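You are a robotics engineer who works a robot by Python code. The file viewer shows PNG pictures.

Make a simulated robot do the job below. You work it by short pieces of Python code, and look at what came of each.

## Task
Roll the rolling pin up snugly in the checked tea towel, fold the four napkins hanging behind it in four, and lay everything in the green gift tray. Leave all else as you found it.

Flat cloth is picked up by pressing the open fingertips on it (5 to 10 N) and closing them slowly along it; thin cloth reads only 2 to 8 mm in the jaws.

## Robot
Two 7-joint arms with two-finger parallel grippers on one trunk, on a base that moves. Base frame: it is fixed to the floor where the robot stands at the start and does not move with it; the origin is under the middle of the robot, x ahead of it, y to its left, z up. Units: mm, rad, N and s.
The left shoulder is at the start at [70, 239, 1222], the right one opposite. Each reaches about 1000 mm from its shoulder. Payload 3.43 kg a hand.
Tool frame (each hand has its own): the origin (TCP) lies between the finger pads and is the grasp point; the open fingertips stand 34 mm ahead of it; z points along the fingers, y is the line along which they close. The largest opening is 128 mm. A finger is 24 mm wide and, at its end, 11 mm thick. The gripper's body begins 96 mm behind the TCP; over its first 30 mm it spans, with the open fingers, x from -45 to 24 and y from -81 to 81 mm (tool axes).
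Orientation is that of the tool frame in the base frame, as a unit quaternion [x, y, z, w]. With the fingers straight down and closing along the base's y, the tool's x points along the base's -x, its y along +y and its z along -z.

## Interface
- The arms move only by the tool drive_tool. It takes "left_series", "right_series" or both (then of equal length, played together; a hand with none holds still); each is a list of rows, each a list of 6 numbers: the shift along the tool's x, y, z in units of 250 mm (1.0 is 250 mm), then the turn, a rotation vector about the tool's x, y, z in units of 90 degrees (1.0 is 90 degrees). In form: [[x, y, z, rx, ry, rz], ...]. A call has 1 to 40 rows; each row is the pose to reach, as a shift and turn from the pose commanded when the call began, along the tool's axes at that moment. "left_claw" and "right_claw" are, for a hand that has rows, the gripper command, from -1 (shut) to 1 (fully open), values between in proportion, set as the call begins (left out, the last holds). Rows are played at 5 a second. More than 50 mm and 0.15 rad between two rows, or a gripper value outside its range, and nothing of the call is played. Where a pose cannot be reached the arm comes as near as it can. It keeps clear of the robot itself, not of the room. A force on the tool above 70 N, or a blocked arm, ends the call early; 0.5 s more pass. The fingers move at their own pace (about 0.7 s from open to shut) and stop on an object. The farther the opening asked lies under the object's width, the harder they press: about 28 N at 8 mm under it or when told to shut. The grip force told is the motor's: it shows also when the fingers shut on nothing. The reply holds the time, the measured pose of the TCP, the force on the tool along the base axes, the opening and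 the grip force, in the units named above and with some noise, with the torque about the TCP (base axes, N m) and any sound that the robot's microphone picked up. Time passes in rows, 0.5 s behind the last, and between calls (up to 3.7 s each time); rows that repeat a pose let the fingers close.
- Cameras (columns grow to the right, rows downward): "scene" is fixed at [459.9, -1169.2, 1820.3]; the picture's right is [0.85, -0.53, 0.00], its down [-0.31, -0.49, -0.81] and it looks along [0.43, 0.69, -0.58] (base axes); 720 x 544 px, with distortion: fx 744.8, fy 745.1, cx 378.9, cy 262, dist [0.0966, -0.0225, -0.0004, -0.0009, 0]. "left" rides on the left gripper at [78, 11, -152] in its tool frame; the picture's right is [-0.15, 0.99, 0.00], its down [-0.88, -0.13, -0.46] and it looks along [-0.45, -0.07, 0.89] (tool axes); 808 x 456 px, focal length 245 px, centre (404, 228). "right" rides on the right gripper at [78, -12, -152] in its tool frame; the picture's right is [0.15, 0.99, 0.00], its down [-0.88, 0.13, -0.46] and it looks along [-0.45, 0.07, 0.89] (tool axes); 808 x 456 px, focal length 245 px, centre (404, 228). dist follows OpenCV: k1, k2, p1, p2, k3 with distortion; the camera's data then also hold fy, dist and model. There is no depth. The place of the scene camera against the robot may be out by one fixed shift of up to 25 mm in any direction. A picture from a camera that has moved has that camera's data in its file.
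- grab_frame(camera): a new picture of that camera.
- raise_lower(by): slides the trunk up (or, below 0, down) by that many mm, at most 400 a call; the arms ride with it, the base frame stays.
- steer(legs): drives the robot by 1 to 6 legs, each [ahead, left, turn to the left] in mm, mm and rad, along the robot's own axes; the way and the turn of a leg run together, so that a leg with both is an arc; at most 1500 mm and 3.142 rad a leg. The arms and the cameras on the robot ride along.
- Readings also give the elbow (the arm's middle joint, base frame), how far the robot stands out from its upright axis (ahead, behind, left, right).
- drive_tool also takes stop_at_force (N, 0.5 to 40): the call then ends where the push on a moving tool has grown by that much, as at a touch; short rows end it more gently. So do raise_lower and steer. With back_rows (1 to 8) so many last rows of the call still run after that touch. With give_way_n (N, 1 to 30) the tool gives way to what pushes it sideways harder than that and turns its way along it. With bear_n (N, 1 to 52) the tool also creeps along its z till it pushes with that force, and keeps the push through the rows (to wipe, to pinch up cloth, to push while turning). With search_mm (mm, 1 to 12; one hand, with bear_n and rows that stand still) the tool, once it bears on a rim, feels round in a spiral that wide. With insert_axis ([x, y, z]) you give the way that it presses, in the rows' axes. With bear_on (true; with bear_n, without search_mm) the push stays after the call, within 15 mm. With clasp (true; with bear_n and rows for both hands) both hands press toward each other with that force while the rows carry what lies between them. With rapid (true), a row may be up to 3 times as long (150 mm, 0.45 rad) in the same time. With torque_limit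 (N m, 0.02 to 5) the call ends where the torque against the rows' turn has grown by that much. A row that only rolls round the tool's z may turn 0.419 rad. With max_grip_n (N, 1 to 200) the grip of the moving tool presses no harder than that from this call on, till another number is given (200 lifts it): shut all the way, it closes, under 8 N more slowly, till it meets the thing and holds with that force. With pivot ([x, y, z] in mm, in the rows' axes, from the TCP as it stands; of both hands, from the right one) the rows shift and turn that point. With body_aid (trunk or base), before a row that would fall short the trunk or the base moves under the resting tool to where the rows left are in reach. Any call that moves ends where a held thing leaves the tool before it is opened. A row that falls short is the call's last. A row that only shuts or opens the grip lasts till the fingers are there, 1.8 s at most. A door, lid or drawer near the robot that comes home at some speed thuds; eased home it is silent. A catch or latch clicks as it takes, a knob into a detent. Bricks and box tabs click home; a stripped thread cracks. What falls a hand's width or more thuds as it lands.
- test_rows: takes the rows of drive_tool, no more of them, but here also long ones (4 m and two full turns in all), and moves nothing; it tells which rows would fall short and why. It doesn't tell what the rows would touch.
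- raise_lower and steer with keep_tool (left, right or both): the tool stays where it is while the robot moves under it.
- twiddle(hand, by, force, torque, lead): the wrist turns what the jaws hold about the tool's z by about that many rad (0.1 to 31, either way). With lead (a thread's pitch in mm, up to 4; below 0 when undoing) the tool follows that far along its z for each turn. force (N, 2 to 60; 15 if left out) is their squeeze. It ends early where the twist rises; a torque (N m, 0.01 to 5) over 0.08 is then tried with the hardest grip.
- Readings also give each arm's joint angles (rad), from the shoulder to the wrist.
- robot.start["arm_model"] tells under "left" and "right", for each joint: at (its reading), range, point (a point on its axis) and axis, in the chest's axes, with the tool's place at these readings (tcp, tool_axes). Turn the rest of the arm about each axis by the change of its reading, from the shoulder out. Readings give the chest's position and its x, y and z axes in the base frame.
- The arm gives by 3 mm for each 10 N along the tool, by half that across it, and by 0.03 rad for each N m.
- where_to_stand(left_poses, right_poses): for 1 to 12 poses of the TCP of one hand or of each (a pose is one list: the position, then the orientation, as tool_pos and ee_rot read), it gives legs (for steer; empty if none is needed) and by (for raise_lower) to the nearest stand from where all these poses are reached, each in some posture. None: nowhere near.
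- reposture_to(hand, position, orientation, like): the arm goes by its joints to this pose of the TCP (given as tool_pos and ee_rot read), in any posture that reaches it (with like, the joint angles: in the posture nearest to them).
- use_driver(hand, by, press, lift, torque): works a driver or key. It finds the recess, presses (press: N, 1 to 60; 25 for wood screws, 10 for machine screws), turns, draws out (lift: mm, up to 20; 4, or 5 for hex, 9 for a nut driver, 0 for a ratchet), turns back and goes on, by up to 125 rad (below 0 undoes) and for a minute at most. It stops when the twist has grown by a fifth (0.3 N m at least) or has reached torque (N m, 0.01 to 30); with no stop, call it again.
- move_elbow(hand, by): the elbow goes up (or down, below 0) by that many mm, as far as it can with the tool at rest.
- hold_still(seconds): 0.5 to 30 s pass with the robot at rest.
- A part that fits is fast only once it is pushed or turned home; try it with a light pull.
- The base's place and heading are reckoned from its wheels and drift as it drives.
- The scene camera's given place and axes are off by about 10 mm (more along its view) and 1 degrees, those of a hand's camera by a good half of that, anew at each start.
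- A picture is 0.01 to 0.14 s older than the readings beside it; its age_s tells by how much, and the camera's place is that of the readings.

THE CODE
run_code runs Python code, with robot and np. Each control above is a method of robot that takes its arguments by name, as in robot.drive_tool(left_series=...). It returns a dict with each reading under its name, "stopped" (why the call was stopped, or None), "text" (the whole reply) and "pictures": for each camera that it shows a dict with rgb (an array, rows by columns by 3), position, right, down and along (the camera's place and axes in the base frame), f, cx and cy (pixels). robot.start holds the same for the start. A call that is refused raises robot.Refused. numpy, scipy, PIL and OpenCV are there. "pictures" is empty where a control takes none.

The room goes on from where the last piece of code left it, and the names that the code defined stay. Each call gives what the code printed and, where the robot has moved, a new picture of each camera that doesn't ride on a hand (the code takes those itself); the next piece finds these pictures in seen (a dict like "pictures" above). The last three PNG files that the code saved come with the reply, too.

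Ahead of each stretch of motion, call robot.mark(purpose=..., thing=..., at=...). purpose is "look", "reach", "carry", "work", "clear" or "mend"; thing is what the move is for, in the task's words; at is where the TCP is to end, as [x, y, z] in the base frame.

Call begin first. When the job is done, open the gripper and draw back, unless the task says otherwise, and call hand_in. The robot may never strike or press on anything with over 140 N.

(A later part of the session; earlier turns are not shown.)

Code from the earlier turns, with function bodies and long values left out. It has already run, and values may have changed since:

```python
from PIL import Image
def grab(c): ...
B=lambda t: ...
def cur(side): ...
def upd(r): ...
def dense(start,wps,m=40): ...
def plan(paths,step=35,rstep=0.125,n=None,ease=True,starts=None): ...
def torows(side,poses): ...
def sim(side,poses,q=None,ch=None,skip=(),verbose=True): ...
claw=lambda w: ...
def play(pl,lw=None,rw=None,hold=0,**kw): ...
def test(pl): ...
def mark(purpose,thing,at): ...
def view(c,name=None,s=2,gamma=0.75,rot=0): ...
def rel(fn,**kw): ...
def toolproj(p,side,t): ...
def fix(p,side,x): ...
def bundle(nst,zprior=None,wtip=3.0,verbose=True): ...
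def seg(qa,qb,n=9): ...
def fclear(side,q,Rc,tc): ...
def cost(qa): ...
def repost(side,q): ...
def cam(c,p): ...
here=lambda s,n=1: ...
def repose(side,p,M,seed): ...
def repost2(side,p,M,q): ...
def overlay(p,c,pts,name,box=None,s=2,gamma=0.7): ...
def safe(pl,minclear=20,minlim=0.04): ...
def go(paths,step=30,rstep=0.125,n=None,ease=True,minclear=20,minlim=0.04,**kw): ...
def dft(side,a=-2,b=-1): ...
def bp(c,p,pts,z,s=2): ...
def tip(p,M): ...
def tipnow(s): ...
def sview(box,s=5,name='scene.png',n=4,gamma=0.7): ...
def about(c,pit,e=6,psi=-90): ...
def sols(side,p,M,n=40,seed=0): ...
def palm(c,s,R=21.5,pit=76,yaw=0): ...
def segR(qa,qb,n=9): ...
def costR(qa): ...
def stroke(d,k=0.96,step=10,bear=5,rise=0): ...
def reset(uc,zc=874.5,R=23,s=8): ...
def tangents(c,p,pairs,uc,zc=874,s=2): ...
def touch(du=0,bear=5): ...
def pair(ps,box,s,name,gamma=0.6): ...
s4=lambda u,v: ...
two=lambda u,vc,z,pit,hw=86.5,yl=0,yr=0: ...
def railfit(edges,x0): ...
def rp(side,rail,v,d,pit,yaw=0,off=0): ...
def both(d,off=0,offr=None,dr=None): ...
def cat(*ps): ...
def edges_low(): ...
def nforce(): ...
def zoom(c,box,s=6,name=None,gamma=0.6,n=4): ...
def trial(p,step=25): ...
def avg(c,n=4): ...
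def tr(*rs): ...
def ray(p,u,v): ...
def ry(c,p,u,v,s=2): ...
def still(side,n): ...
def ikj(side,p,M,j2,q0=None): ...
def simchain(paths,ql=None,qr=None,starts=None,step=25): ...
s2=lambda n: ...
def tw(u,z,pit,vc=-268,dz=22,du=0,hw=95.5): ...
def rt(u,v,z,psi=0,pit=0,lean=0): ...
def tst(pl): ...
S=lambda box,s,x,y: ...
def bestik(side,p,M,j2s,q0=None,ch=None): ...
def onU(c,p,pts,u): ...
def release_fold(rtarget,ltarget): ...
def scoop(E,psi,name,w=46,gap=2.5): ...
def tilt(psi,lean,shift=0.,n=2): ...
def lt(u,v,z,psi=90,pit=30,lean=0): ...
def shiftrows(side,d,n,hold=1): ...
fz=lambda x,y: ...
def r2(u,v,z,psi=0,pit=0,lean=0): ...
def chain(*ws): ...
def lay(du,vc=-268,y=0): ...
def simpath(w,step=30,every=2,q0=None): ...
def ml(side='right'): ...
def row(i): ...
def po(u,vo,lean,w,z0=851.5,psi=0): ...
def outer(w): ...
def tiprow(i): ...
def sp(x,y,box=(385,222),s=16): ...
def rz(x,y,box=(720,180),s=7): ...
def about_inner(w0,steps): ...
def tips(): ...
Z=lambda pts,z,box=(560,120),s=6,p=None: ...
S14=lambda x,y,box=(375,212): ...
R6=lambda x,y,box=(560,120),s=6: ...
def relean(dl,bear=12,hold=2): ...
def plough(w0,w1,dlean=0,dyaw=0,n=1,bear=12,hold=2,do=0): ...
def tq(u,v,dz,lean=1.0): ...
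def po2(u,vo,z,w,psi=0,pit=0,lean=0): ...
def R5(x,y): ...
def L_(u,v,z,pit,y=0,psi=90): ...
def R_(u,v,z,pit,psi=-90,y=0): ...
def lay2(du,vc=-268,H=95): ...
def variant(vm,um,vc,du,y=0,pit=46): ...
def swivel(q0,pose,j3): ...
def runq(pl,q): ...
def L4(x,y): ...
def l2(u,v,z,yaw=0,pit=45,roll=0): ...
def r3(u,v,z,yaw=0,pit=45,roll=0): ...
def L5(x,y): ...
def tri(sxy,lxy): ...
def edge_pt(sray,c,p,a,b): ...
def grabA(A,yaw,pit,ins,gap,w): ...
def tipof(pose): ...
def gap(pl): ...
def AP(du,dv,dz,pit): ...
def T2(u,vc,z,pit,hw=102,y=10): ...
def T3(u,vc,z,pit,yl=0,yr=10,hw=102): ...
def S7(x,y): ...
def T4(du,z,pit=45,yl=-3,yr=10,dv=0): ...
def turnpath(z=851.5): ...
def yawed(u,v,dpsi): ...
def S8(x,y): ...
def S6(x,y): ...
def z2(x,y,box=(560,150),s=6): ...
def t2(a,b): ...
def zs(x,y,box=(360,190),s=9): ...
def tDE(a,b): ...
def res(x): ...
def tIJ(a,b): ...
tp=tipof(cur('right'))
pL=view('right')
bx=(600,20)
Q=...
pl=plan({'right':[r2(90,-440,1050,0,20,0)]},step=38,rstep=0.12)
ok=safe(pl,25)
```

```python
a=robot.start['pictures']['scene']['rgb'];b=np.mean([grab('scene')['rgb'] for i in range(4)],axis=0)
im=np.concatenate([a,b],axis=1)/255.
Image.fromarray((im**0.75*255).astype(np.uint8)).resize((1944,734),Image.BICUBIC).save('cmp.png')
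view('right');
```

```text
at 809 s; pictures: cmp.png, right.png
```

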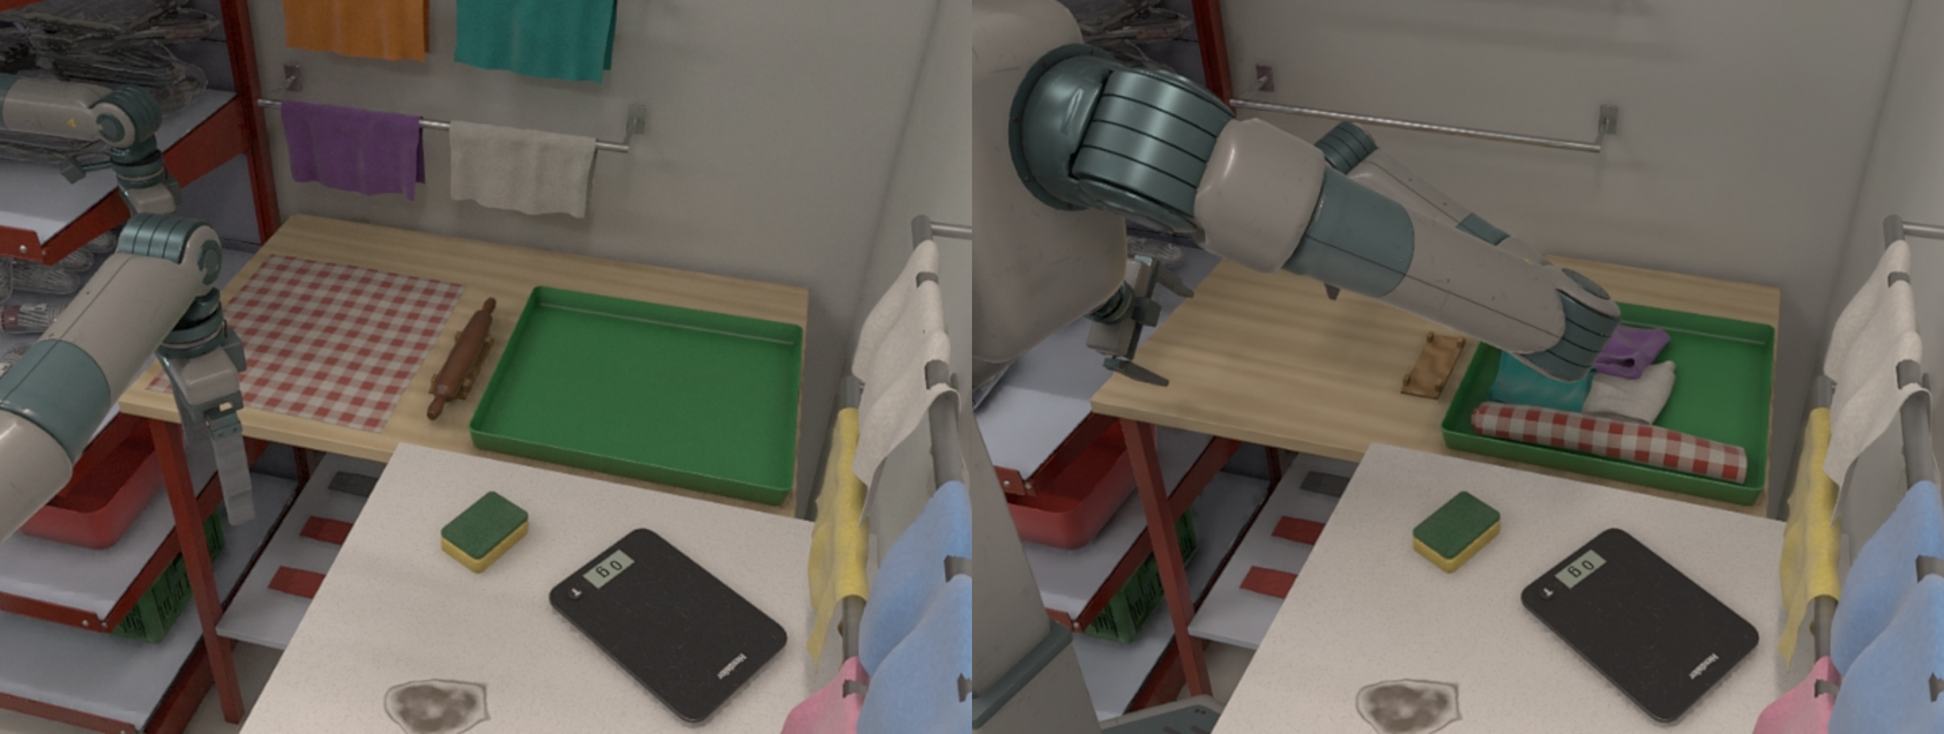

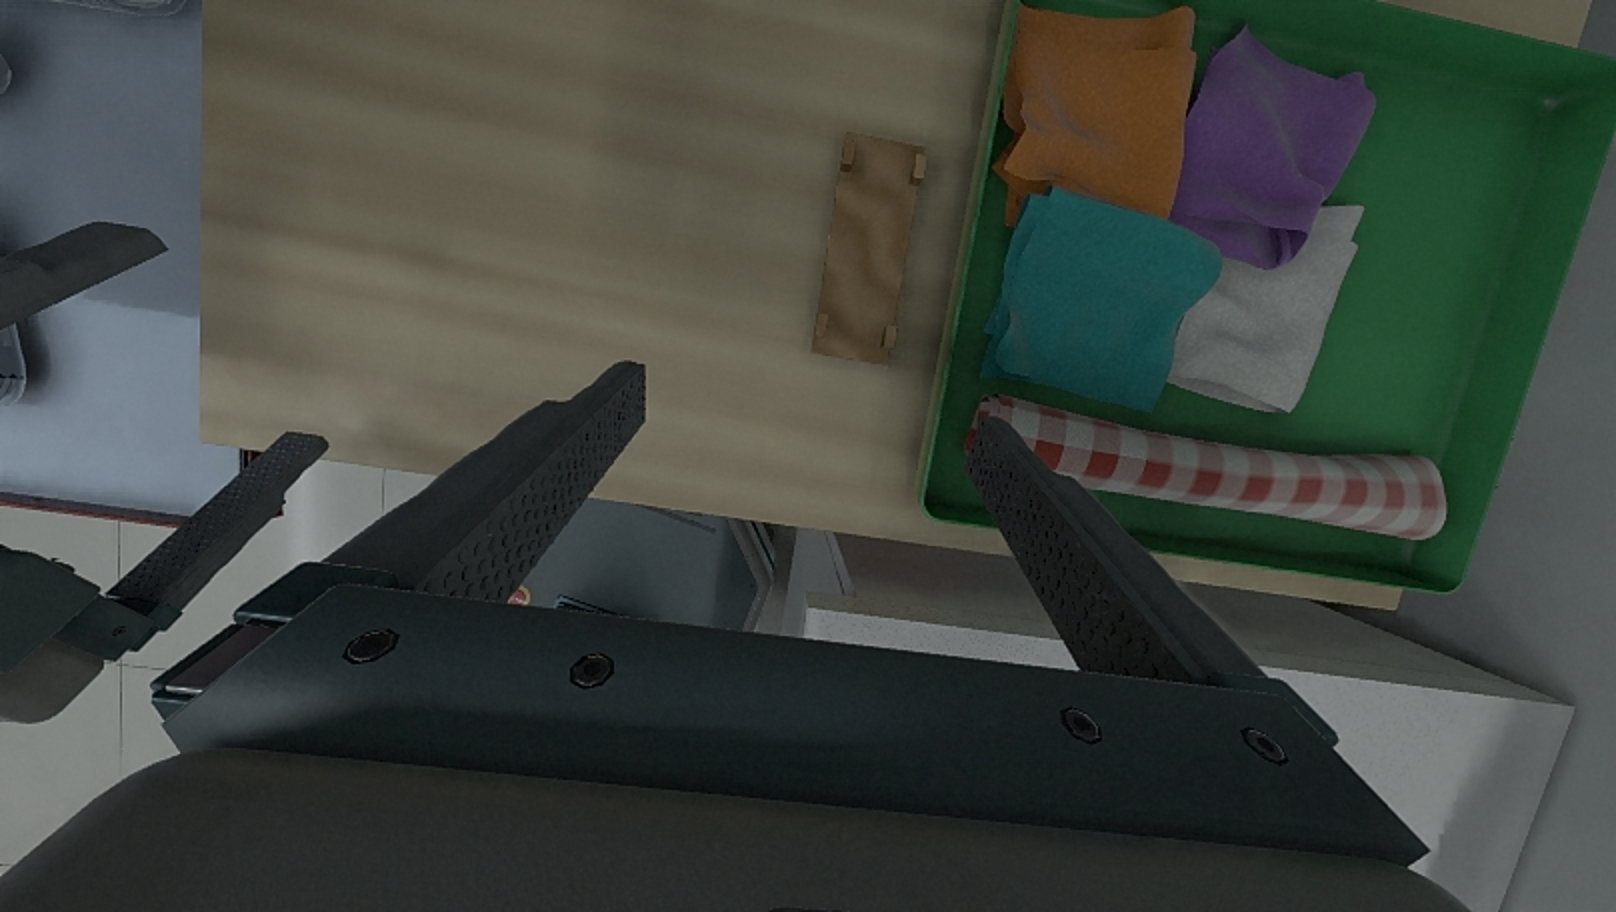

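Request:
hand_in()

```text
Handed in.
```

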